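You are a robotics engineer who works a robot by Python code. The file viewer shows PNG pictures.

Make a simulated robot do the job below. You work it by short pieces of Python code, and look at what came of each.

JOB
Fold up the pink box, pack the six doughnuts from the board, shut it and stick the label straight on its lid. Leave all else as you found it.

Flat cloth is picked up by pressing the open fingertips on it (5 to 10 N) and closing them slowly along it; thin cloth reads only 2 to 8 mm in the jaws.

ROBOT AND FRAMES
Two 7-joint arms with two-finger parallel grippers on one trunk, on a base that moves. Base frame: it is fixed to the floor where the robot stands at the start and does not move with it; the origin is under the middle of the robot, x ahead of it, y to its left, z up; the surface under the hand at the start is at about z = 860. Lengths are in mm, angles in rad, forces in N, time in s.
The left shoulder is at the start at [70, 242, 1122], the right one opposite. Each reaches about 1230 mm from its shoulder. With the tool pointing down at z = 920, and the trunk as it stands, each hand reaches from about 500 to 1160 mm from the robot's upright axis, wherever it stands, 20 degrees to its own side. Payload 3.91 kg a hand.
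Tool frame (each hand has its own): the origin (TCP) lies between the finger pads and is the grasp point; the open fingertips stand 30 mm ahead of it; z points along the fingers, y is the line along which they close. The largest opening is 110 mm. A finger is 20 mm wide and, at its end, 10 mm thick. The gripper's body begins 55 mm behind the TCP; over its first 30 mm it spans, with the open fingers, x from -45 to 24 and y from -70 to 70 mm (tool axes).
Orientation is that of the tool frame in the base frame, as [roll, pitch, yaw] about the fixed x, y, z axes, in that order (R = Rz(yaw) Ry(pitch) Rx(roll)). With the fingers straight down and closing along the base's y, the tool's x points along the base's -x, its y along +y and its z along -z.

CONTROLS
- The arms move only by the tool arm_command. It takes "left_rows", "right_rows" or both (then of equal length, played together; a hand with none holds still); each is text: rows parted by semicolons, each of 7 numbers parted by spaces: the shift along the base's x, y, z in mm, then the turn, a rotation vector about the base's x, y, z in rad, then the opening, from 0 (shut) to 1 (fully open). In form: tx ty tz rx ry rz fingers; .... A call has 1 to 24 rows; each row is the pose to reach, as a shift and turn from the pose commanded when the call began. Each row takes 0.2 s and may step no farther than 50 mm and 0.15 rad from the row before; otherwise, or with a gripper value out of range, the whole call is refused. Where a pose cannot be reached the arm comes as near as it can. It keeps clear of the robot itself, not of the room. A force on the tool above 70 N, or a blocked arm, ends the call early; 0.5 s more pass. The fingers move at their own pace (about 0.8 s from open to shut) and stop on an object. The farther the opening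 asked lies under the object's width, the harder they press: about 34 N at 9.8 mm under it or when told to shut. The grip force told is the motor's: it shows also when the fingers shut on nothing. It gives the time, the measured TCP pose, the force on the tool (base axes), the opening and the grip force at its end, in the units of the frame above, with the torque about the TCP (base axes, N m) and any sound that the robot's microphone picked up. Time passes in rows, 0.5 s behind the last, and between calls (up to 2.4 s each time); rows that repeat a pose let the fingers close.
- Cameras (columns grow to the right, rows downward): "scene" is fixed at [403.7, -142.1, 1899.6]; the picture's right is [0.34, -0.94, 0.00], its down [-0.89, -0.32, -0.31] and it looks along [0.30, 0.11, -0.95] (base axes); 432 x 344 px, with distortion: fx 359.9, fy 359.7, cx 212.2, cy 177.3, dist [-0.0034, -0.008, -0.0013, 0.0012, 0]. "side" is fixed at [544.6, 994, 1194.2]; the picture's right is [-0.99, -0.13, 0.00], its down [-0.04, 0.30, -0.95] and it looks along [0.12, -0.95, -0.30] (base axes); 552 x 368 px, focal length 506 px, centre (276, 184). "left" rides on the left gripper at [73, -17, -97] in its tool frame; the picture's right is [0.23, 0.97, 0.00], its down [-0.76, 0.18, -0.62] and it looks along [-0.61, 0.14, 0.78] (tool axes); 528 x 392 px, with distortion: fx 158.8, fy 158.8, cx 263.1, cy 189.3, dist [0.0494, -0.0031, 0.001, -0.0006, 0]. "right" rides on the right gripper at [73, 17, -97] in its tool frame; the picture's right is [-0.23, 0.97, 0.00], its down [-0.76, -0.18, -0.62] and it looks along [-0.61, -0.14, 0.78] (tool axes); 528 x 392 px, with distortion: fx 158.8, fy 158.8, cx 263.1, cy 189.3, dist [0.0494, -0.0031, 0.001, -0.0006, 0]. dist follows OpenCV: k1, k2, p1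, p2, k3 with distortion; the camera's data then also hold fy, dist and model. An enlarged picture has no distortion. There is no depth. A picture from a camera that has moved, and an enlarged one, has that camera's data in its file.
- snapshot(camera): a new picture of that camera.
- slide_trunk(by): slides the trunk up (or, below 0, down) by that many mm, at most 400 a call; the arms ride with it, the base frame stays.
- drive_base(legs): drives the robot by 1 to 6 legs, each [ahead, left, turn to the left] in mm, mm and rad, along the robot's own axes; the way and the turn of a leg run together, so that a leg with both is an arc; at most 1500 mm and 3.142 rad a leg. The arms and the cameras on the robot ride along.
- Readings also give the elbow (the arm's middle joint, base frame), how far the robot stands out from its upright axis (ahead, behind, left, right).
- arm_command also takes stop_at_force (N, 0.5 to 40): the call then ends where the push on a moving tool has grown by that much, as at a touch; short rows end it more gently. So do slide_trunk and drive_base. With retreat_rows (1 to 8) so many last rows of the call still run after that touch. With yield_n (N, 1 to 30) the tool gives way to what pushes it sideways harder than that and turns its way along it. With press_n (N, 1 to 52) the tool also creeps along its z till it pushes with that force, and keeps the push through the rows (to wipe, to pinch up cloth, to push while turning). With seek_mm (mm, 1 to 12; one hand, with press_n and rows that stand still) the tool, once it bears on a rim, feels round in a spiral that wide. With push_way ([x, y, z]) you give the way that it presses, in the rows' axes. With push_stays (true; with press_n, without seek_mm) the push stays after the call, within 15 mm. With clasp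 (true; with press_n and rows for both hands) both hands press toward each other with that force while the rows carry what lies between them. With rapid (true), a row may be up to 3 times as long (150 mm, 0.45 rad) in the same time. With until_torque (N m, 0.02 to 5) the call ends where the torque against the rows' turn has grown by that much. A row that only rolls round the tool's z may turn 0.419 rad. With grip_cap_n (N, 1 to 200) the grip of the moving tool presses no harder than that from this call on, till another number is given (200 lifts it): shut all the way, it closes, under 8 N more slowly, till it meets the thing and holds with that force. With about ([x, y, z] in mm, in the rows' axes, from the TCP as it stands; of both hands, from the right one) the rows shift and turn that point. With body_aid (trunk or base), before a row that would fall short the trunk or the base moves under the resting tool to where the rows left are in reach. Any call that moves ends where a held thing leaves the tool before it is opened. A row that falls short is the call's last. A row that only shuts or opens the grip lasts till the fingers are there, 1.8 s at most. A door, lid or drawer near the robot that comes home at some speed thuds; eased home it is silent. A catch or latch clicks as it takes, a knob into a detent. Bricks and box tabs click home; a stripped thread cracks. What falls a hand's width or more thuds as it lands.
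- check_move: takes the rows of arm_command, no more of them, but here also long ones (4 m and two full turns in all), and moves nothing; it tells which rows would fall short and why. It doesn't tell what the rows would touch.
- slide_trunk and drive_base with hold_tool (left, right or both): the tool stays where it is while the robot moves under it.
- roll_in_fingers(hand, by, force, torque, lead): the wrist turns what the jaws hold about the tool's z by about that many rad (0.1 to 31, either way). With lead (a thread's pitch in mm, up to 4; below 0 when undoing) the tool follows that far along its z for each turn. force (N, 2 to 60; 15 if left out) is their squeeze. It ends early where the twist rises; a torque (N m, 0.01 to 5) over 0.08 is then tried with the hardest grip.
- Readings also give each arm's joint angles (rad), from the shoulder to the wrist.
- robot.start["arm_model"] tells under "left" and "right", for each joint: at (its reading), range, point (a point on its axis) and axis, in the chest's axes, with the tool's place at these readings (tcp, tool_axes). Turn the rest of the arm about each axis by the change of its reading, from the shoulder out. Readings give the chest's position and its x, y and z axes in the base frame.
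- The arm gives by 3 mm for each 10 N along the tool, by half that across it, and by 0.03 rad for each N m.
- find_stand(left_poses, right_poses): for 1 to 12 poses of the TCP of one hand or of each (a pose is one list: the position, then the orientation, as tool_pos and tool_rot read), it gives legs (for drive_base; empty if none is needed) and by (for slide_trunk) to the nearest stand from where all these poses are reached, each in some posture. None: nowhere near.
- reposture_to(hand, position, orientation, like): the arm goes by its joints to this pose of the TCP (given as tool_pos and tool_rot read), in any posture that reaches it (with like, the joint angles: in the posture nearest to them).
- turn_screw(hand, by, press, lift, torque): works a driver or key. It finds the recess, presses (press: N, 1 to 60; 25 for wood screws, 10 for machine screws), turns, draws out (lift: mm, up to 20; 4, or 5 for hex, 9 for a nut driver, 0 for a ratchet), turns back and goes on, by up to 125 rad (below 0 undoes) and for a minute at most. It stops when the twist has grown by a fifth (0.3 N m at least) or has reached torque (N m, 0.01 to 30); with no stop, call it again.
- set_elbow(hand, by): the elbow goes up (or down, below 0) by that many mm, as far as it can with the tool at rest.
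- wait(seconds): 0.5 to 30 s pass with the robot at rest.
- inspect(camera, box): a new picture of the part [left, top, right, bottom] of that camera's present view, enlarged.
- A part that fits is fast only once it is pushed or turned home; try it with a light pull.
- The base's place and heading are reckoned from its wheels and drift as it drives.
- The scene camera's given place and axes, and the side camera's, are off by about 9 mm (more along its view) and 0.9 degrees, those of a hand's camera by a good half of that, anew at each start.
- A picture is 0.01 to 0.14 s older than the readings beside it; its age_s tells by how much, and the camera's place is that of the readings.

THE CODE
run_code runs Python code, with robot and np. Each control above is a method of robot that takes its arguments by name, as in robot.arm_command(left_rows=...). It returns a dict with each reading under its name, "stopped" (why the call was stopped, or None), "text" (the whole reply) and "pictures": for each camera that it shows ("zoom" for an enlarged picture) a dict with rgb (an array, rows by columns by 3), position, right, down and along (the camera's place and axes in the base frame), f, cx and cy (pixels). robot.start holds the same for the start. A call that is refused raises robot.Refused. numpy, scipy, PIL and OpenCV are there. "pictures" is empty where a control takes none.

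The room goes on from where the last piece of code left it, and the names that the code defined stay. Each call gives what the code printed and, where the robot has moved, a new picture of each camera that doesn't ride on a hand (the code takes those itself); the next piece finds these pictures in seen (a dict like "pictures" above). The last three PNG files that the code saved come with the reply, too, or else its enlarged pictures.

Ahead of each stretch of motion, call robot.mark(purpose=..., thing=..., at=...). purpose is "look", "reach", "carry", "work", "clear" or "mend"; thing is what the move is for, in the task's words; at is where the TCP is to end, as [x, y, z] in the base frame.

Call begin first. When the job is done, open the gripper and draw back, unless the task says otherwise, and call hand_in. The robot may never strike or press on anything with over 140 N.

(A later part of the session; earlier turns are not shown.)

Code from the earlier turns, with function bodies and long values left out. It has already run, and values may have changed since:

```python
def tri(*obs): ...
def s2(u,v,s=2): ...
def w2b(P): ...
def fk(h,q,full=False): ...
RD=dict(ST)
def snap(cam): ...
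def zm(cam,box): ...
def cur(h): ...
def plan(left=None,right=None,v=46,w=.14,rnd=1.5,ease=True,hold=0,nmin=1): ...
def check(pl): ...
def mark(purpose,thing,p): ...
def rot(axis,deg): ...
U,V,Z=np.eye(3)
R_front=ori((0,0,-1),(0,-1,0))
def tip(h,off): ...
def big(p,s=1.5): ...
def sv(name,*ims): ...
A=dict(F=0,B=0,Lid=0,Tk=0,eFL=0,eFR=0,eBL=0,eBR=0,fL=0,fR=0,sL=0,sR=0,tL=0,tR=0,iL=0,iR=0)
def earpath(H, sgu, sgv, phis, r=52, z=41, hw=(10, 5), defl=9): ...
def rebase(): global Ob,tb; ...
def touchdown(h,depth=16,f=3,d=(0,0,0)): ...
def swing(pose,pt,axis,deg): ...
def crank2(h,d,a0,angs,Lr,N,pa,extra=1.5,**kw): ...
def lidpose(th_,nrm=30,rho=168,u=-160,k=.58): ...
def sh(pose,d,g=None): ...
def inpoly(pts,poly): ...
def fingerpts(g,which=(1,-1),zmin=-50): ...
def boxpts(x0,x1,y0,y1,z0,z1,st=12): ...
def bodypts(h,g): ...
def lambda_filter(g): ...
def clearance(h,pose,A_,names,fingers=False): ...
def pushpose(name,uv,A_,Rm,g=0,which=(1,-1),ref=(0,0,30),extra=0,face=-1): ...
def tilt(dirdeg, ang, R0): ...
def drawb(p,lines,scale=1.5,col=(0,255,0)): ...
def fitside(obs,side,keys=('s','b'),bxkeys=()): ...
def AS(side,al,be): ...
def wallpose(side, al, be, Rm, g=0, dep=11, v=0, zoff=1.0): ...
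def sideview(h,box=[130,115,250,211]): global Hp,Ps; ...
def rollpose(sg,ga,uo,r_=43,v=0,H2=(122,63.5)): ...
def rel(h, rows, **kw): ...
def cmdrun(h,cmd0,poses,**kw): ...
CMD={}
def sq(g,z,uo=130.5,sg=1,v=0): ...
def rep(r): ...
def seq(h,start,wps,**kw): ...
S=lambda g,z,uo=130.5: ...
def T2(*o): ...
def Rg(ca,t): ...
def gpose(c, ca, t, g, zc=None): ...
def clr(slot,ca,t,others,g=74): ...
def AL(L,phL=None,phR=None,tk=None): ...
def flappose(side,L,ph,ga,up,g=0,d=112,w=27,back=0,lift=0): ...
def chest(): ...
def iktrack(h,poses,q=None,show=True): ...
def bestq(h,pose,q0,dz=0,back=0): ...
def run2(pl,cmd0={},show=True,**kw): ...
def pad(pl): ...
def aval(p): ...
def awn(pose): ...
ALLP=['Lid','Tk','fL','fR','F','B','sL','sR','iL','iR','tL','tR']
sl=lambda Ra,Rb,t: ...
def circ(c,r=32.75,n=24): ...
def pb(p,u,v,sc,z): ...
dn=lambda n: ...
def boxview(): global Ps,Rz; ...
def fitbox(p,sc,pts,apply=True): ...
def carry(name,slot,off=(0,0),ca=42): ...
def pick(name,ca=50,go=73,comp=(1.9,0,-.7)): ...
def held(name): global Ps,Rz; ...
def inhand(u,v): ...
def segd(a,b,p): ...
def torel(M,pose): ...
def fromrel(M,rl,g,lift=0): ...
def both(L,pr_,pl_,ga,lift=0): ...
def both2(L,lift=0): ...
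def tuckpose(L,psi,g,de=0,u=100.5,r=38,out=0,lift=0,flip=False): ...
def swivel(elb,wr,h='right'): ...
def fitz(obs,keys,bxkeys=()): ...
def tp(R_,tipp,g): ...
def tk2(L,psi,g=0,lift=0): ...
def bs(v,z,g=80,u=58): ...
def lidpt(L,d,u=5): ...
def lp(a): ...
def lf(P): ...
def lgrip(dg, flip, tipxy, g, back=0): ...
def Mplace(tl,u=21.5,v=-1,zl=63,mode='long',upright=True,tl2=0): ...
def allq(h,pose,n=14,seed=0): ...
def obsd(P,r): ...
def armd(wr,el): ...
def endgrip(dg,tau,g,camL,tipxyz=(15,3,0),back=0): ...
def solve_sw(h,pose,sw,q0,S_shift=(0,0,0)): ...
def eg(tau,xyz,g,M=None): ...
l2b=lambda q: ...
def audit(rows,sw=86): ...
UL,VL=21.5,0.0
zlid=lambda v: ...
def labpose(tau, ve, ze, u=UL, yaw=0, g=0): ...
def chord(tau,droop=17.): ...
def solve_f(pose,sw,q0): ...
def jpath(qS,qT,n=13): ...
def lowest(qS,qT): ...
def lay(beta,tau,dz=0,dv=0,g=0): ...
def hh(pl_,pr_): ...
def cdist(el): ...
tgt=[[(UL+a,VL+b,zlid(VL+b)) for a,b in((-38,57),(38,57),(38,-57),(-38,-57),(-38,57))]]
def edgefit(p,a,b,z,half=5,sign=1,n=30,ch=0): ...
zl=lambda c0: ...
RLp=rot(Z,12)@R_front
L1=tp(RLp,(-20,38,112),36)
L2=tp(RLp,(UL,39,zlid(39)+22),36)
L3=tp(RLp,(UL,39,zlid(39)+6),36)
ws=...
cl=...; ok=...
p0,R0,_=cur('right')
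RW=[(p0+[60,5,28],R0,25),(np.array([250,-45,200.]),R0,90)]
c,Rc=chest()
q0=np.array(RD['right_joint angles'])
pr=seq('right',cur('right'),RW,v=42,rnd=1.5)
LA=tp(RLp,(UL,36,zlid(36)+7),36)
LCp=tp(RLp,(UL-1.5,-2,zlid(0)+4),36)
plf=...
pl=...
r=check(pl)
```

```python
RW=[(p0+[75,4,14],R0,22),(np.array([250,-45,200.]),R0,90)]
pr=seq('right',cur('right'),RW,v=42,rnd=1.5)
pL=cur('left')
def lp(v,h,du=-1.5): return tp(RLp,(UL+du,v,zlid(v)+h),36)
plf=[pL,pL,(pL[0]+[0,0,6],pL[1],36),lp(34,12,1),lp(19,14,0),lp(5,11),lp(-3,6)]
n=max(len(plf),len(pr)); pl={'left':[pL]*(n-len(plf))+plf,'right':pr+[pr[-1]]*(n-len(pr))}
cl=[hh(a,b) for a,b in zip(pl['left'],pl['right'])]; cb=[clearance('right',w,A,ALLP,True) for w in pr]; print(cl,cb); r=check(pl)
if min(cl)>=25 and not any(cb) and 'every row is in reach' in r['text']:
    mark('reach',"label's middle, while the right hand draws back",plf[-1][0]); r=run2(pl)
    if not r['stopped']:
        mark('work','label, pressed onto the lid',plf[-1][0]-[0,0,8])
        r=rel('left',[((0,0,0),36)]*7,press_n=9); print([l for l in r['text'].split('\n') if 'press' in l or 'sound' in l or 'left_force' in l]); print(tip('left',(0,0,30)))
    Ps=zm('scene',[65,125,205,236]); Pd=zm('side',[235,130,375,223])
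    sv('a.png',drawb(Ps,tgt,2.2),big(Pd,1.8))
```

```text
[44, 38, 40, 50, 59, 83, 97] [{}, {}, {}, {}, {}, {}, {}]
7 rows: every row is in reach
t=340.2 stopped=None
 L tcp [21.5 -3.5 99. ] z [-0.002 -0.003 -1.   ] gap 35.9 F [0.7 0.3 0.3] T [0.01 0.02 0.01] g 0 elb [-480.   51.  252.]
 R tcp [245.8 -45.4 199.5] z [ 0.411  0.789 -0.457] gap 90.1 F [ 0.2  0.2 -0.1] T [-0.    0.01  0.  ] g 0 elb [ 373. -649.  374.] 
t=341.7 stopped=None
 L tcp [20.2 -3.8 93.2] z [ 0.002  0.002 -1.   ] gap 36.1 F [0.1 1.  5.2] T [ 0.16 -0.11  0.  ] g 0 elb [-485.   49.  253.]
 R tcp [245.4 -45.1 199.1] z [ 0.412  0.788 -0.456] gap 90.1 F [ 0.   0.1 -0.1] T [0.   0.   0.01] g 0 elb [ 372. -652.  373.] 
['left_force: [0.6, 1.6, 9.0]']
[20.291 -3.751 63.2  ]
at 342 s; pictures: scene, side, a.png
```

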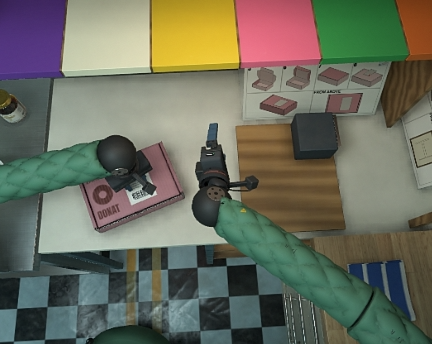

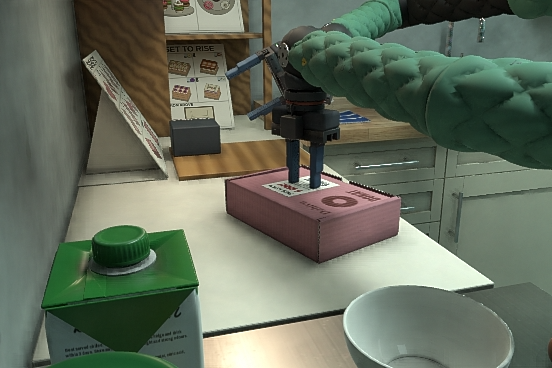

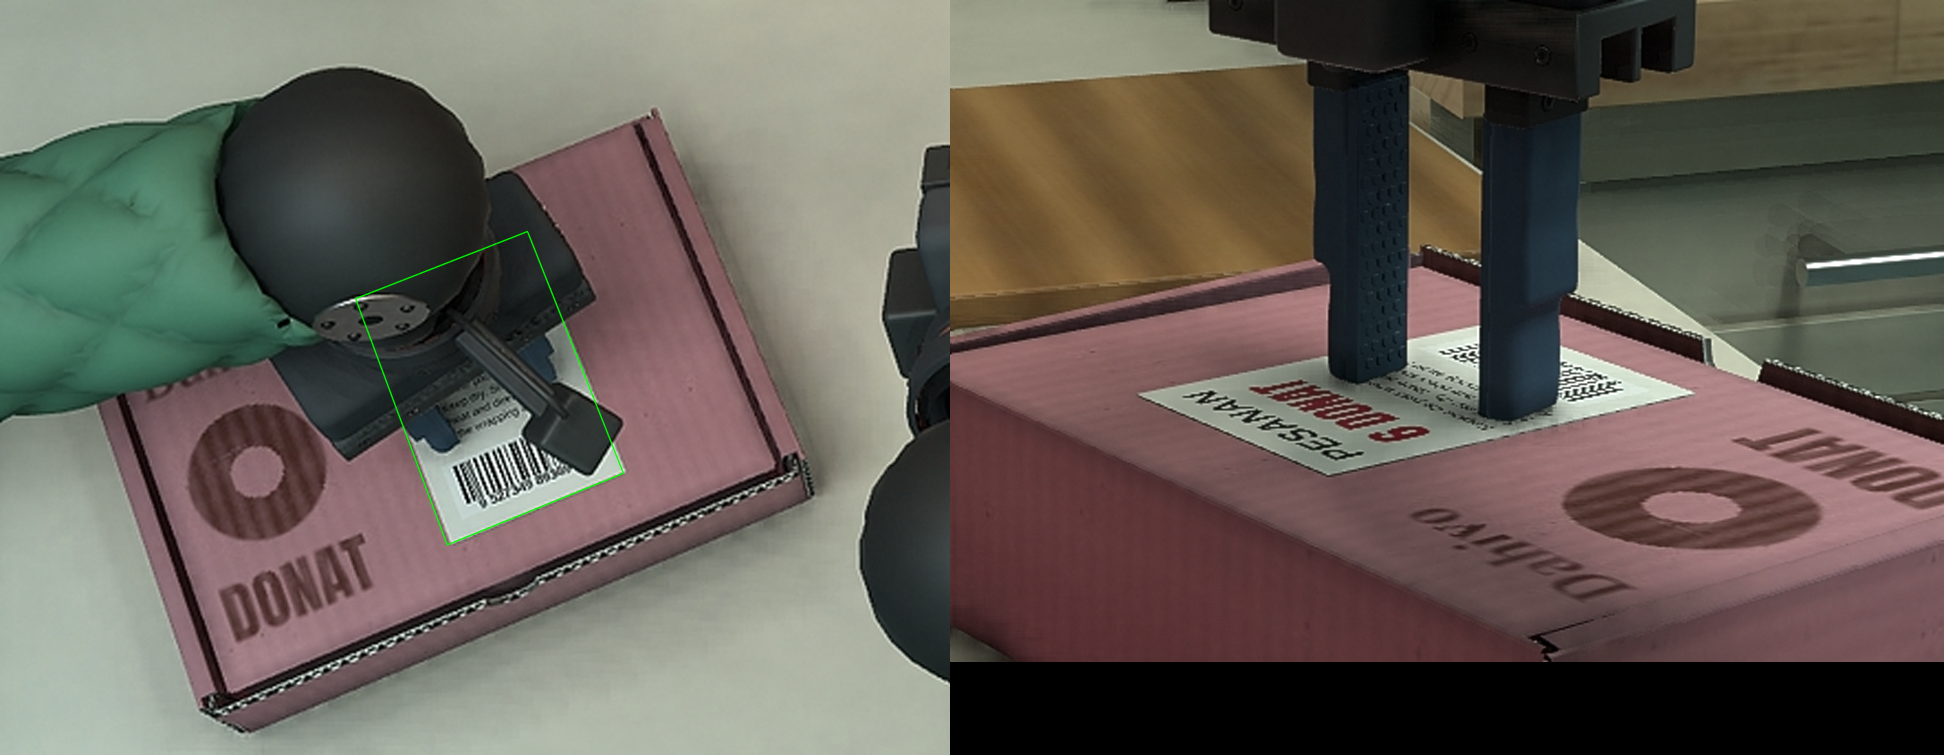

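```python
pL=cur('left')
plf=[(pL[0]+[0,0,7],pL[1],36),lp(-13,12,-.5),lp(-28,11,0),lp(-38,4,0)]
mark('reach',"label's barcode end",plf[-1][0]); r=run2({'left':plf})
if not r['stopped']:
    mark('work','label, pressed onto the lid',plf[-1][0]-[0,0,7])
    r=rel('left',[((0,0,0),36)]*7,press_n=9); print([l for l in r['text'].split('\n') if 'press' in l or 'sound' in l or 'left_force' in l]); print(tip('left',(0,0,30)))
Ps=zm('scene',[65,125,205,236]); Pd=zm('side',[235,130,375,223])
sv('a.png',drawb(Ps,tgt,2.2),big(Pd,1.8))
```

```text
t=343.0 stopped=None
 L tcp [ 23.  -36.5  94.1] z [-0.002 -0.003 -1.   ] gap 35.8 F [-0.5  0.1  0.4] T [ 0.02 -0.03  0.02] g 0 elb [-473.   44.  240.]
 R tcp [246.1 -46.5 199.4] z [ 0.412  0.788 -0.456] gap 90.1 F [ 0.3 -0.3 -0.4] T [0.   0.   0.01] g 0 elb [ 370. -648.  372.] 
t=344.6 stopped=None
 L tcp [ 22.  -37.9  90.9] z [ 0.005 -0.    -1.   ] gap 35.9 F [-1.2 -1.2  7.5] T [ 0.04 -0.09  0.02] g 0 elb [-476.   44.  240.]
 R tcp [246.  -46.8 199.4] z [ 0.412  0.788 -0.456] gap 90.1 F [0.2 0.1 0.2] T [-0.01  0.01  0.02] g 0 elb [ 372. -649.  373.] 
['left_force: [-2.3, 0.6, 9.8]']
[ 22.176 -37.944  60.9  ]
at 345 s; pictures: scene, side, a.png
```

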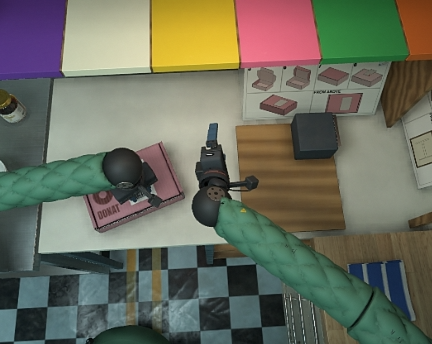

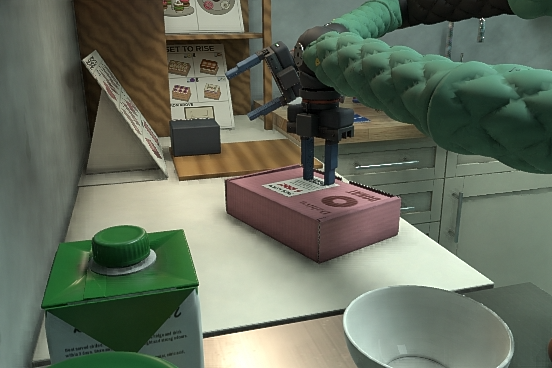

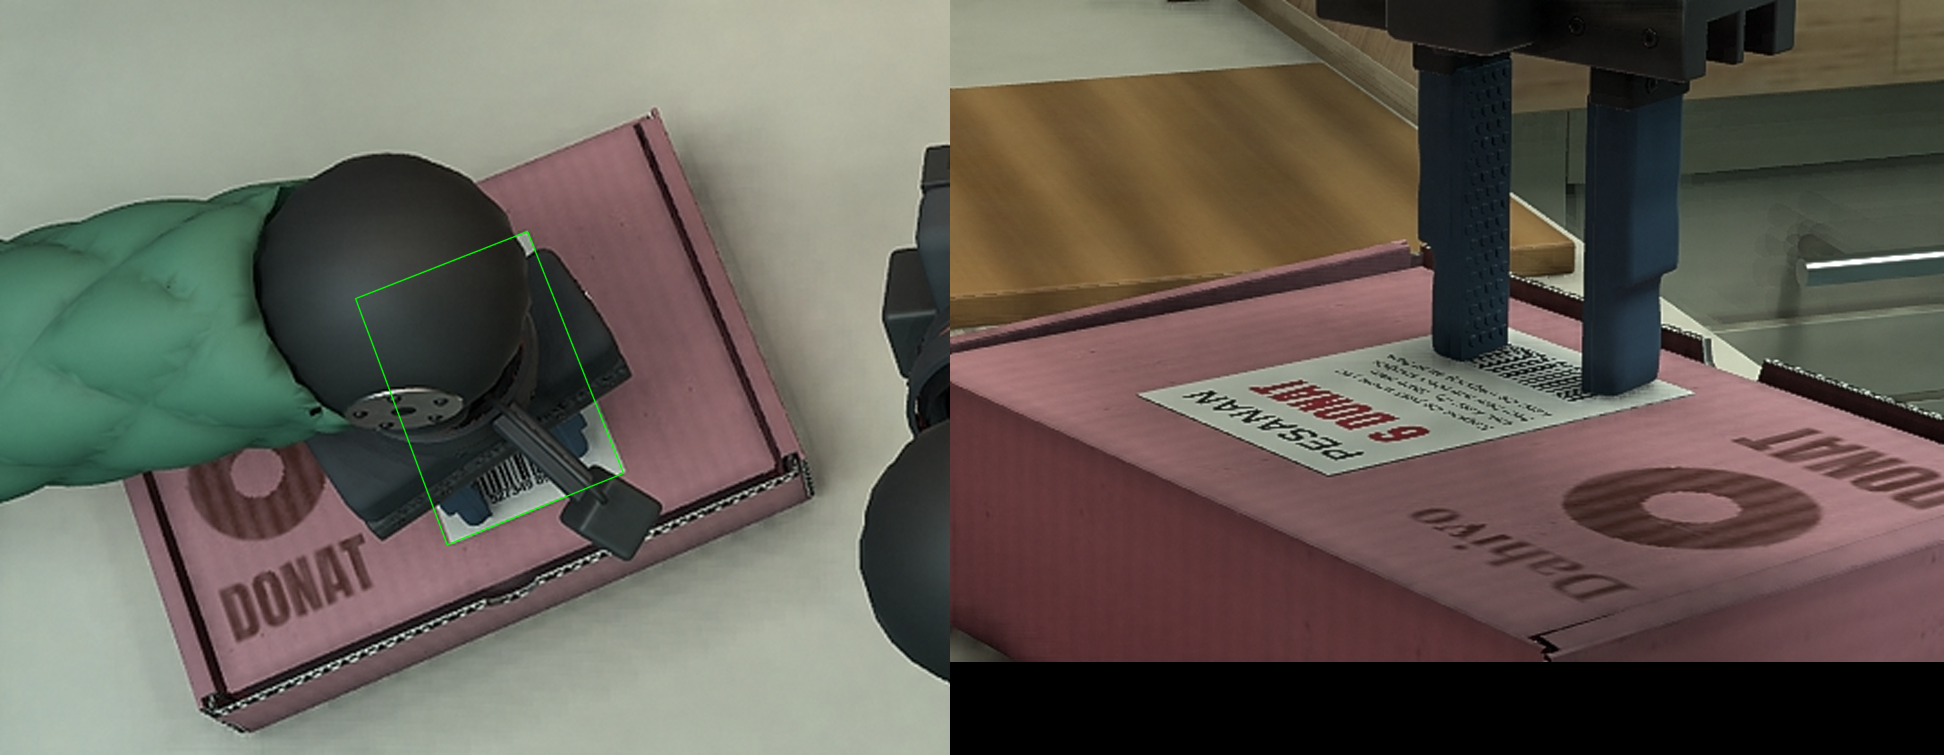

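```python
Pd0=zm('side',[245,160,345,227]); pL=cur('left')
mark('work','label, smoothed and tried with a light stroke',pL[0]+[0,-9,0])
r=rel('left',[((0,d,0),36) for d in(0,0,-1.5,-4,-6.5,-9)],press_n=3); print([l for l in r['text'].split('\n') if 'press' in l or 'sound' in l or 'force' in l]); print(tip('left',(0,0,30)))
Ps=zm('scene',[65,125,205,236]); Pd1=zm('side',[245,160,345,227])
sv('a.png',big(Pd0,1.7),big(Pd1,1.7)); sv('b.png',drawb(Ps,tgt,2.2))
```

```text
t=346.3 stopped=None
 L tcp [ 21.2 -44.   91.5] z [ 0.002  0.    -1.   ] gap 35.8 F [-0.   1.4  3.3] T [ 0.02 -0.11  0.02] g 0 elb [-474.   43.  238.]
 R tcp [245.9 -46.6 199.6] z [ 0.412  0.788 -0.456] gap 90.1 F [ 0.1 -0.1 -0.6] T [-0.03 -0.    0.02] g 0 elb [ 369. -649.  375.] 
['left_force: [1.0, 1.0, 3.3]', 'left_gripper_force: 0.0', 'right_force: [0.0, -0.1, -0.6]', 'right_gripper_force: 0.2']
[ 21.25  -44.038  61.5  ]
at 346 s; pictures: scene, side, a.png, b.png
```

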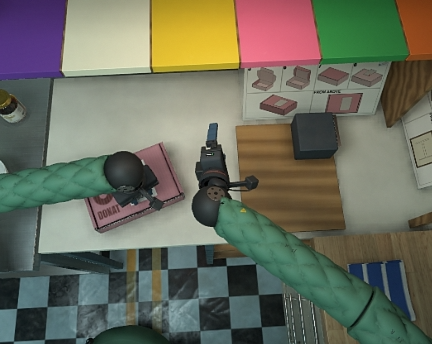

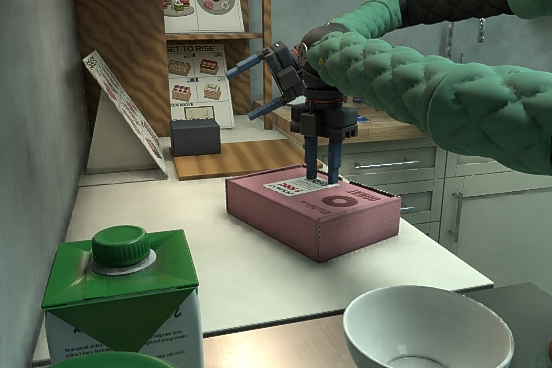

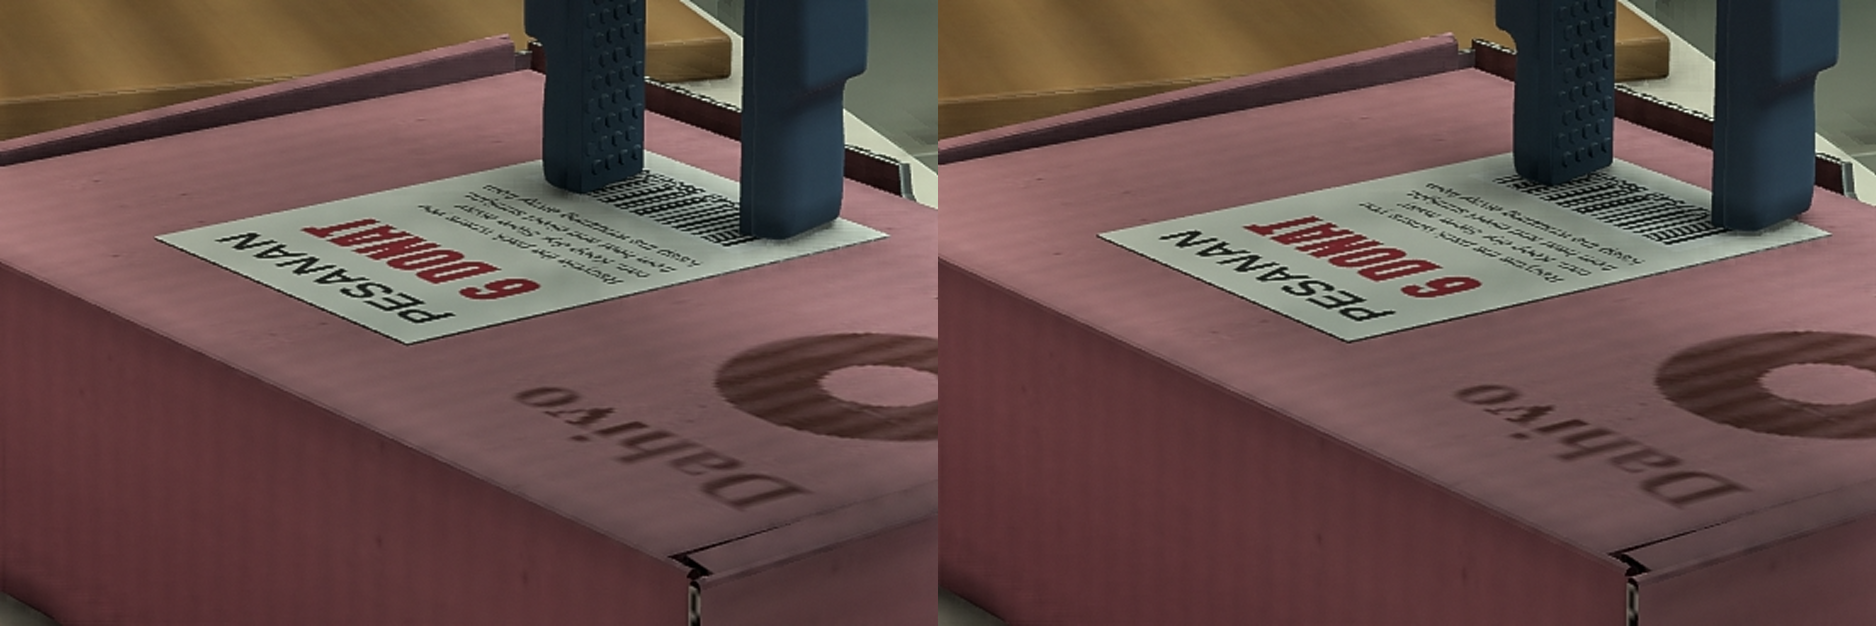

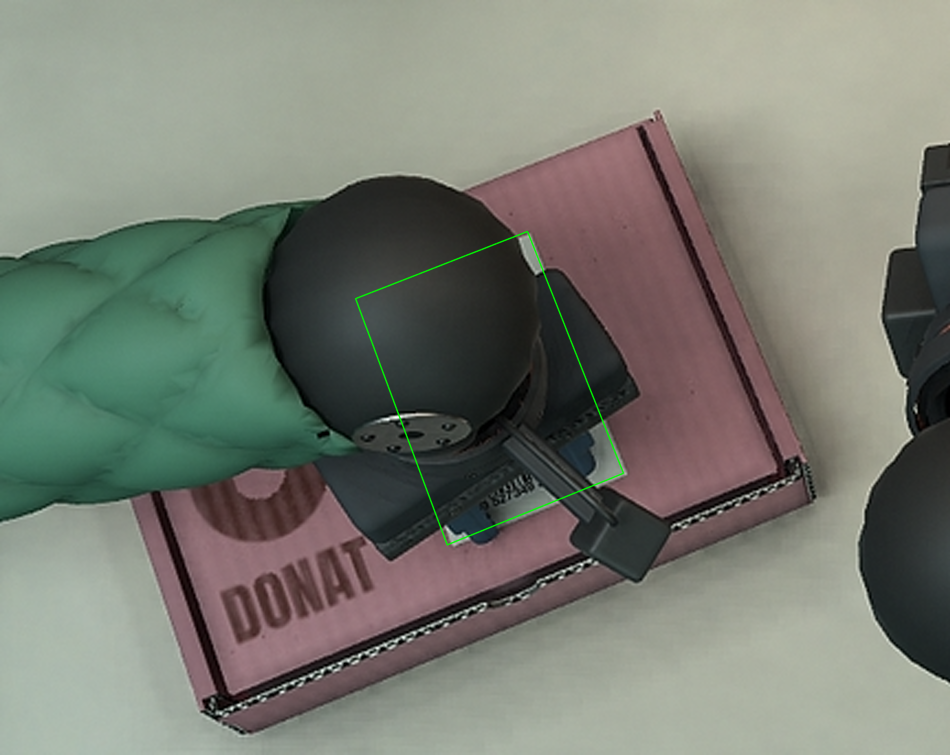

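```python
pL=cur('left'); LE=(np.array([-200,-55,200.]),R_front,90)
pl=plan(left=[(pL[0]+[-3,0,32],pL[1],40),LE],v=44,rnd=.8); print([np.round(p[0]) for p in pl['left']]); r=check(pl)
if 'every row is in reach' in r['text']:
    mark('clear','box with its label',LE[0]); r=run2(pl); print([l for l in r['text'].split('\n') if 'sound' in l])
Ps=zm('scene',[65,125,205,236]); Pd=zm('side',[215,155,410,285])
sv('a.png',big(Ps,2.2),big(Pd,1.8))
```

```text
[array([ 19., -44., 111.]), array([ -7., -45., 132.]), array([-45., -47., 146.]), array([-82., -49., 159.]), array([-119.,  -51.,  172.]), array([-157.,  -53.,  185.]), array([-187.,  -54.,  195.]), array([-200.,  -55.,  200.])]
8 rows: every row is in reach
t=348.4 stopped=None
 L tcp [-200.8  -57.1  199.7] z [-0.005 -0.005 -1.   ] gap 90.1 F [-0.6 -0.2 -0.3] T [ 0.04 -0.01 -0.02] g 0 elb [-676.   81.  311.]
 R tcp [246.3 -45.6 197.3] z [ 0.412  0.789 -0.457] gap 90.1 F [-0.4  0.7  0.2] T [ 0.01 -0.02  0.01] g 0 elb [ 367. -647.  373.] 
[]
at 348 s; pictures: scene, side, a.png
```

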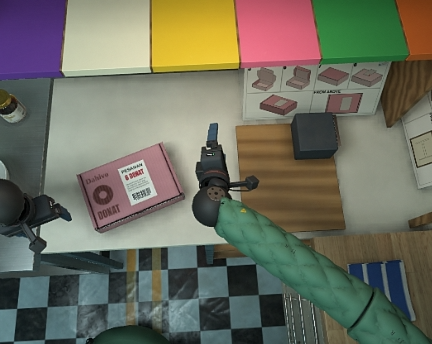

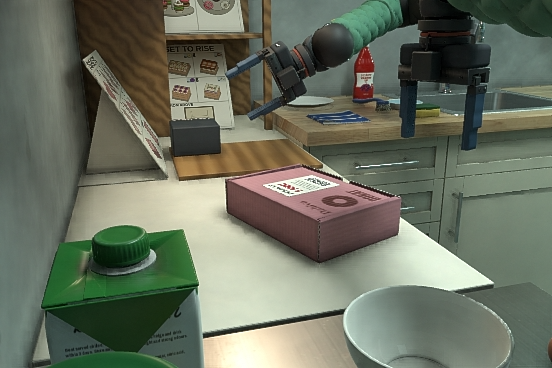

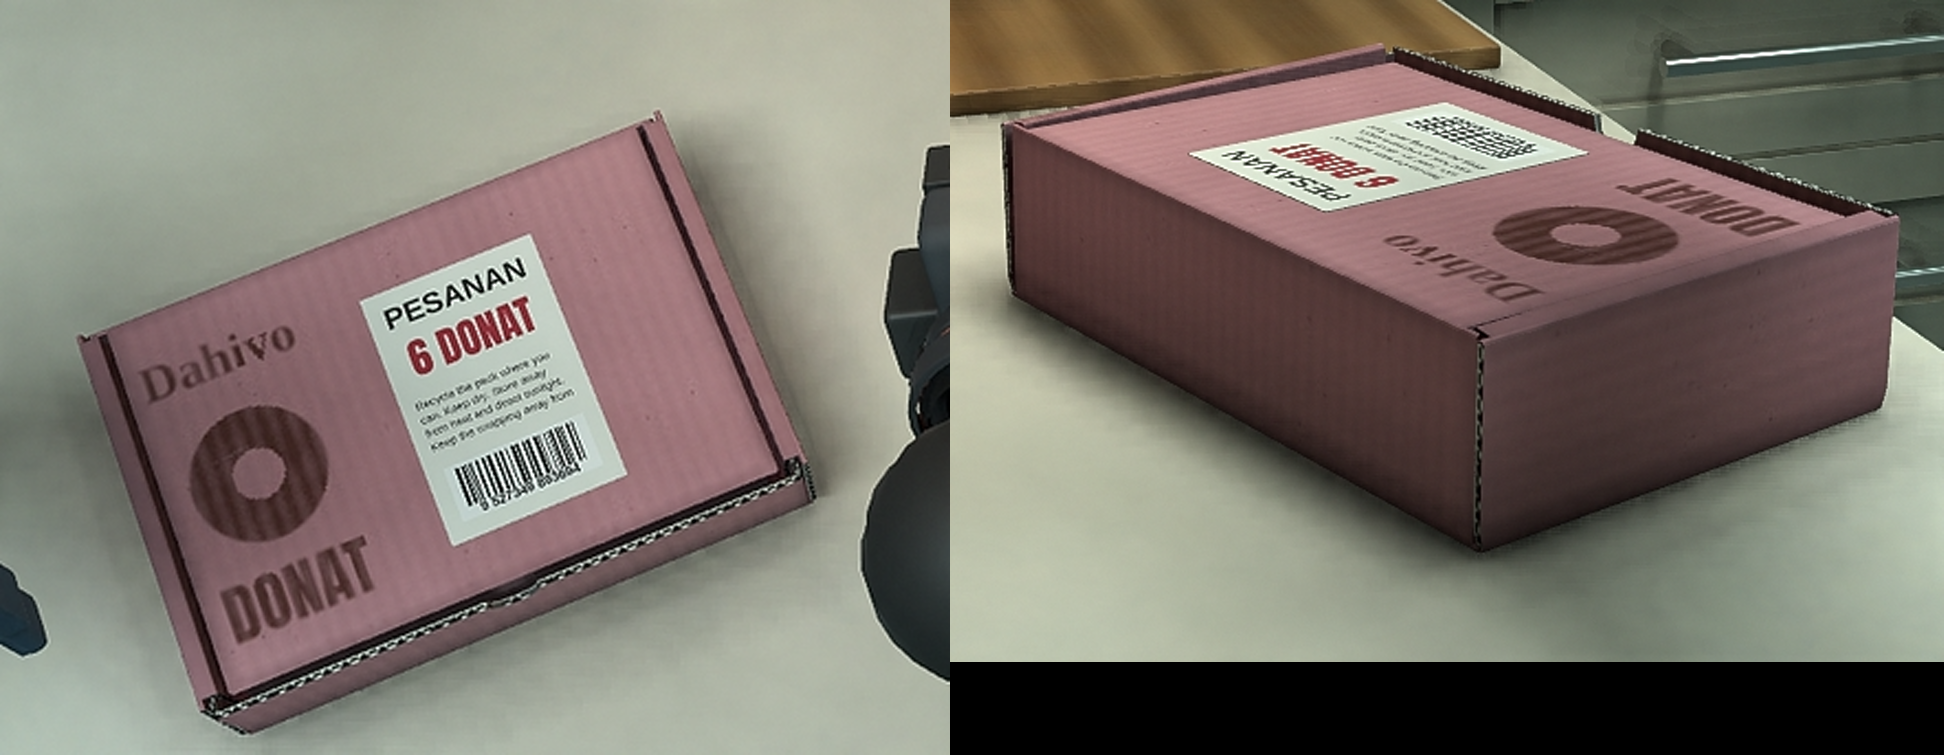

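```python
zl=lambda c0: 62.5+c0[1]*0.03
print('box back',edgefit(Ps,(-100,85),(100,85),66.5,6,1,ch=1))
print('lid right',edgefit(Ps,(118,-70),(118,70),zl,4,1)); print('lid left',edgefit(Ps,(-116,-70),(-116,70),zl,4,-1))
print('label L',edgefit(Ps,(-16,-50),(-16,50),zl,4,-1,ch=1)); print('label R',edgefit(Ps,(60,-50),(60,50),zl,4,1,ch=1))
print('label far',edgefit(Ps,(-10,57),(54,57),zl,3,-1,ch=1)); print('label near',edgefit(Ps,(-10,-57),(54,-57),zl,3,1,ch=1))
for nm,a,b in [('farL',(360,302),(1331,211)),('farR',(530,234),(1188,152)),('nearR',(626,475),(1447,103)),('nearL',(451,546),(1589,152))]:
    X,e=tri((Ps,s2(a[0],a[1],2.2)),(Pd,s2(b[0]-950,b[1],1.8))); print(nm,w2b(X),np.round(e,1))
S0=robot.start['pictures']; Sc=snap('scene'); Sd=snap('side')
sv('a.png',big(S0['scene'],2),big(Sc,2)); sv('b.png',big(S0['side'],1.7),big(Sd,1.7))
```

```text
box back (array([-0. , 84.8]), 0.08, 0.19)
lid right (array([118.1,  -0. ]), 90.02, 0.17)
lid left (array([-116.4,   -0. ]), 89.92, 0.16)
label L (array([-15.4,  -0. ]), 90.3, 0.17)
label R (array([60.5, -0. ]), 90.24, 0.18)
label far (array([22. , 56.1]), 0.15, 0.16)
label near (array([ 22. , -57.5]), 0.27, 0.17)
farL [-16.057  54.752  63.45 ] [1. 1.]
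farR [60.092 56.132 63.612] [0.1 0.1]
nearR [ 59.97  -57.341  59.708] [0.3 0.3]
nearL [-15.566 -57.299  60.247] [0.1 0.1]
at 348 s; pictures: a.png, b.png
```

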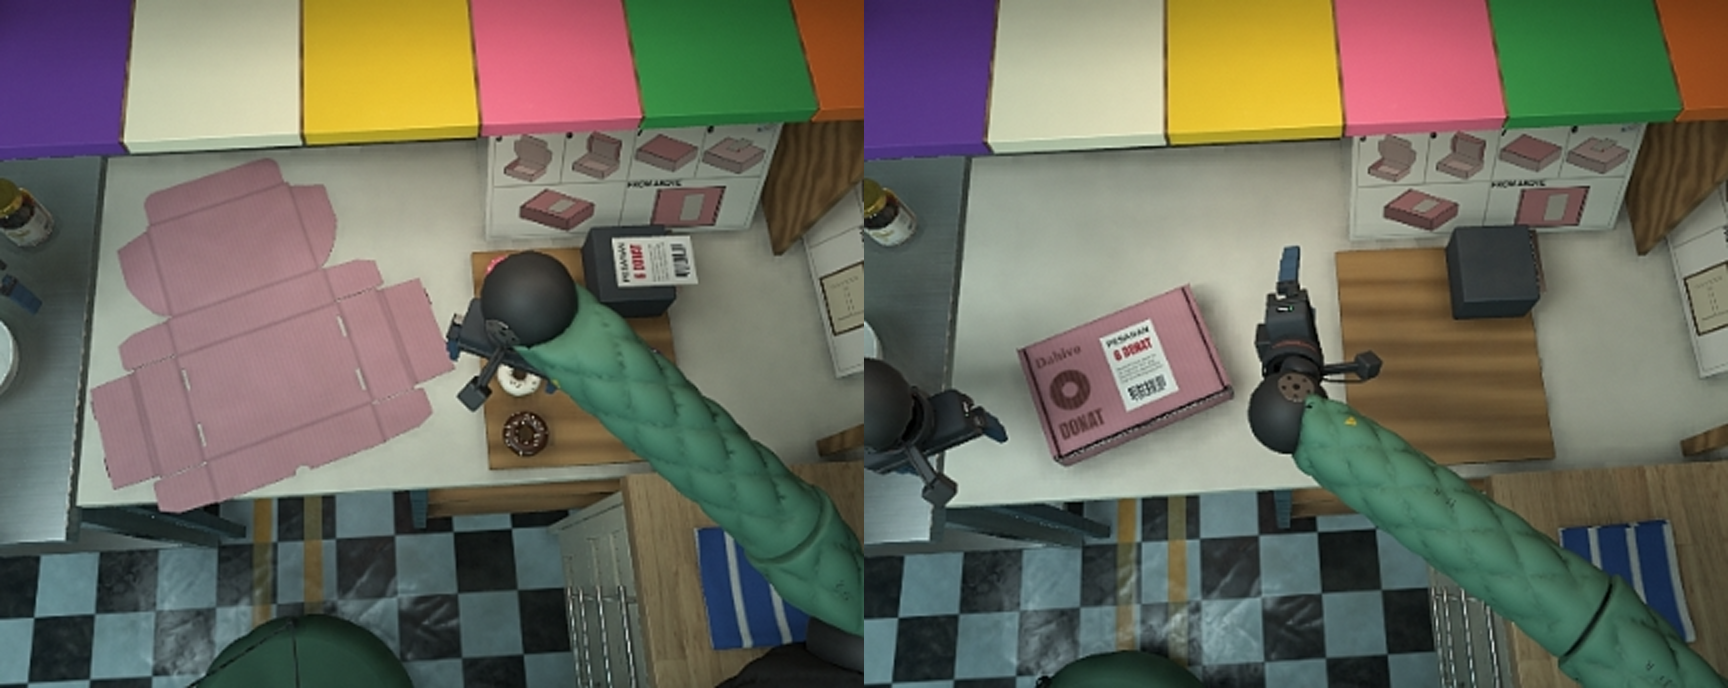

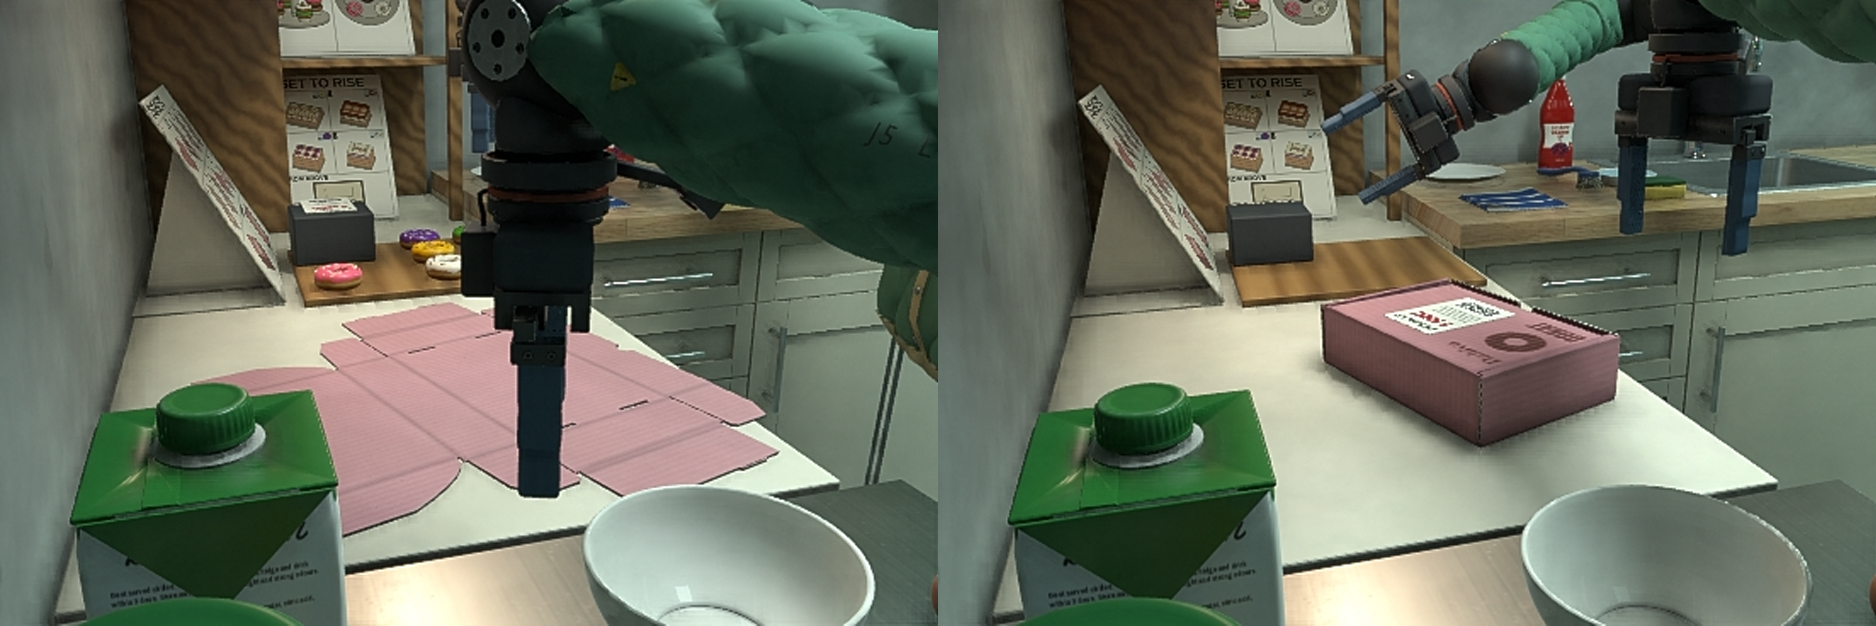

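Request:
hand_in()

```text
Handed in.
```

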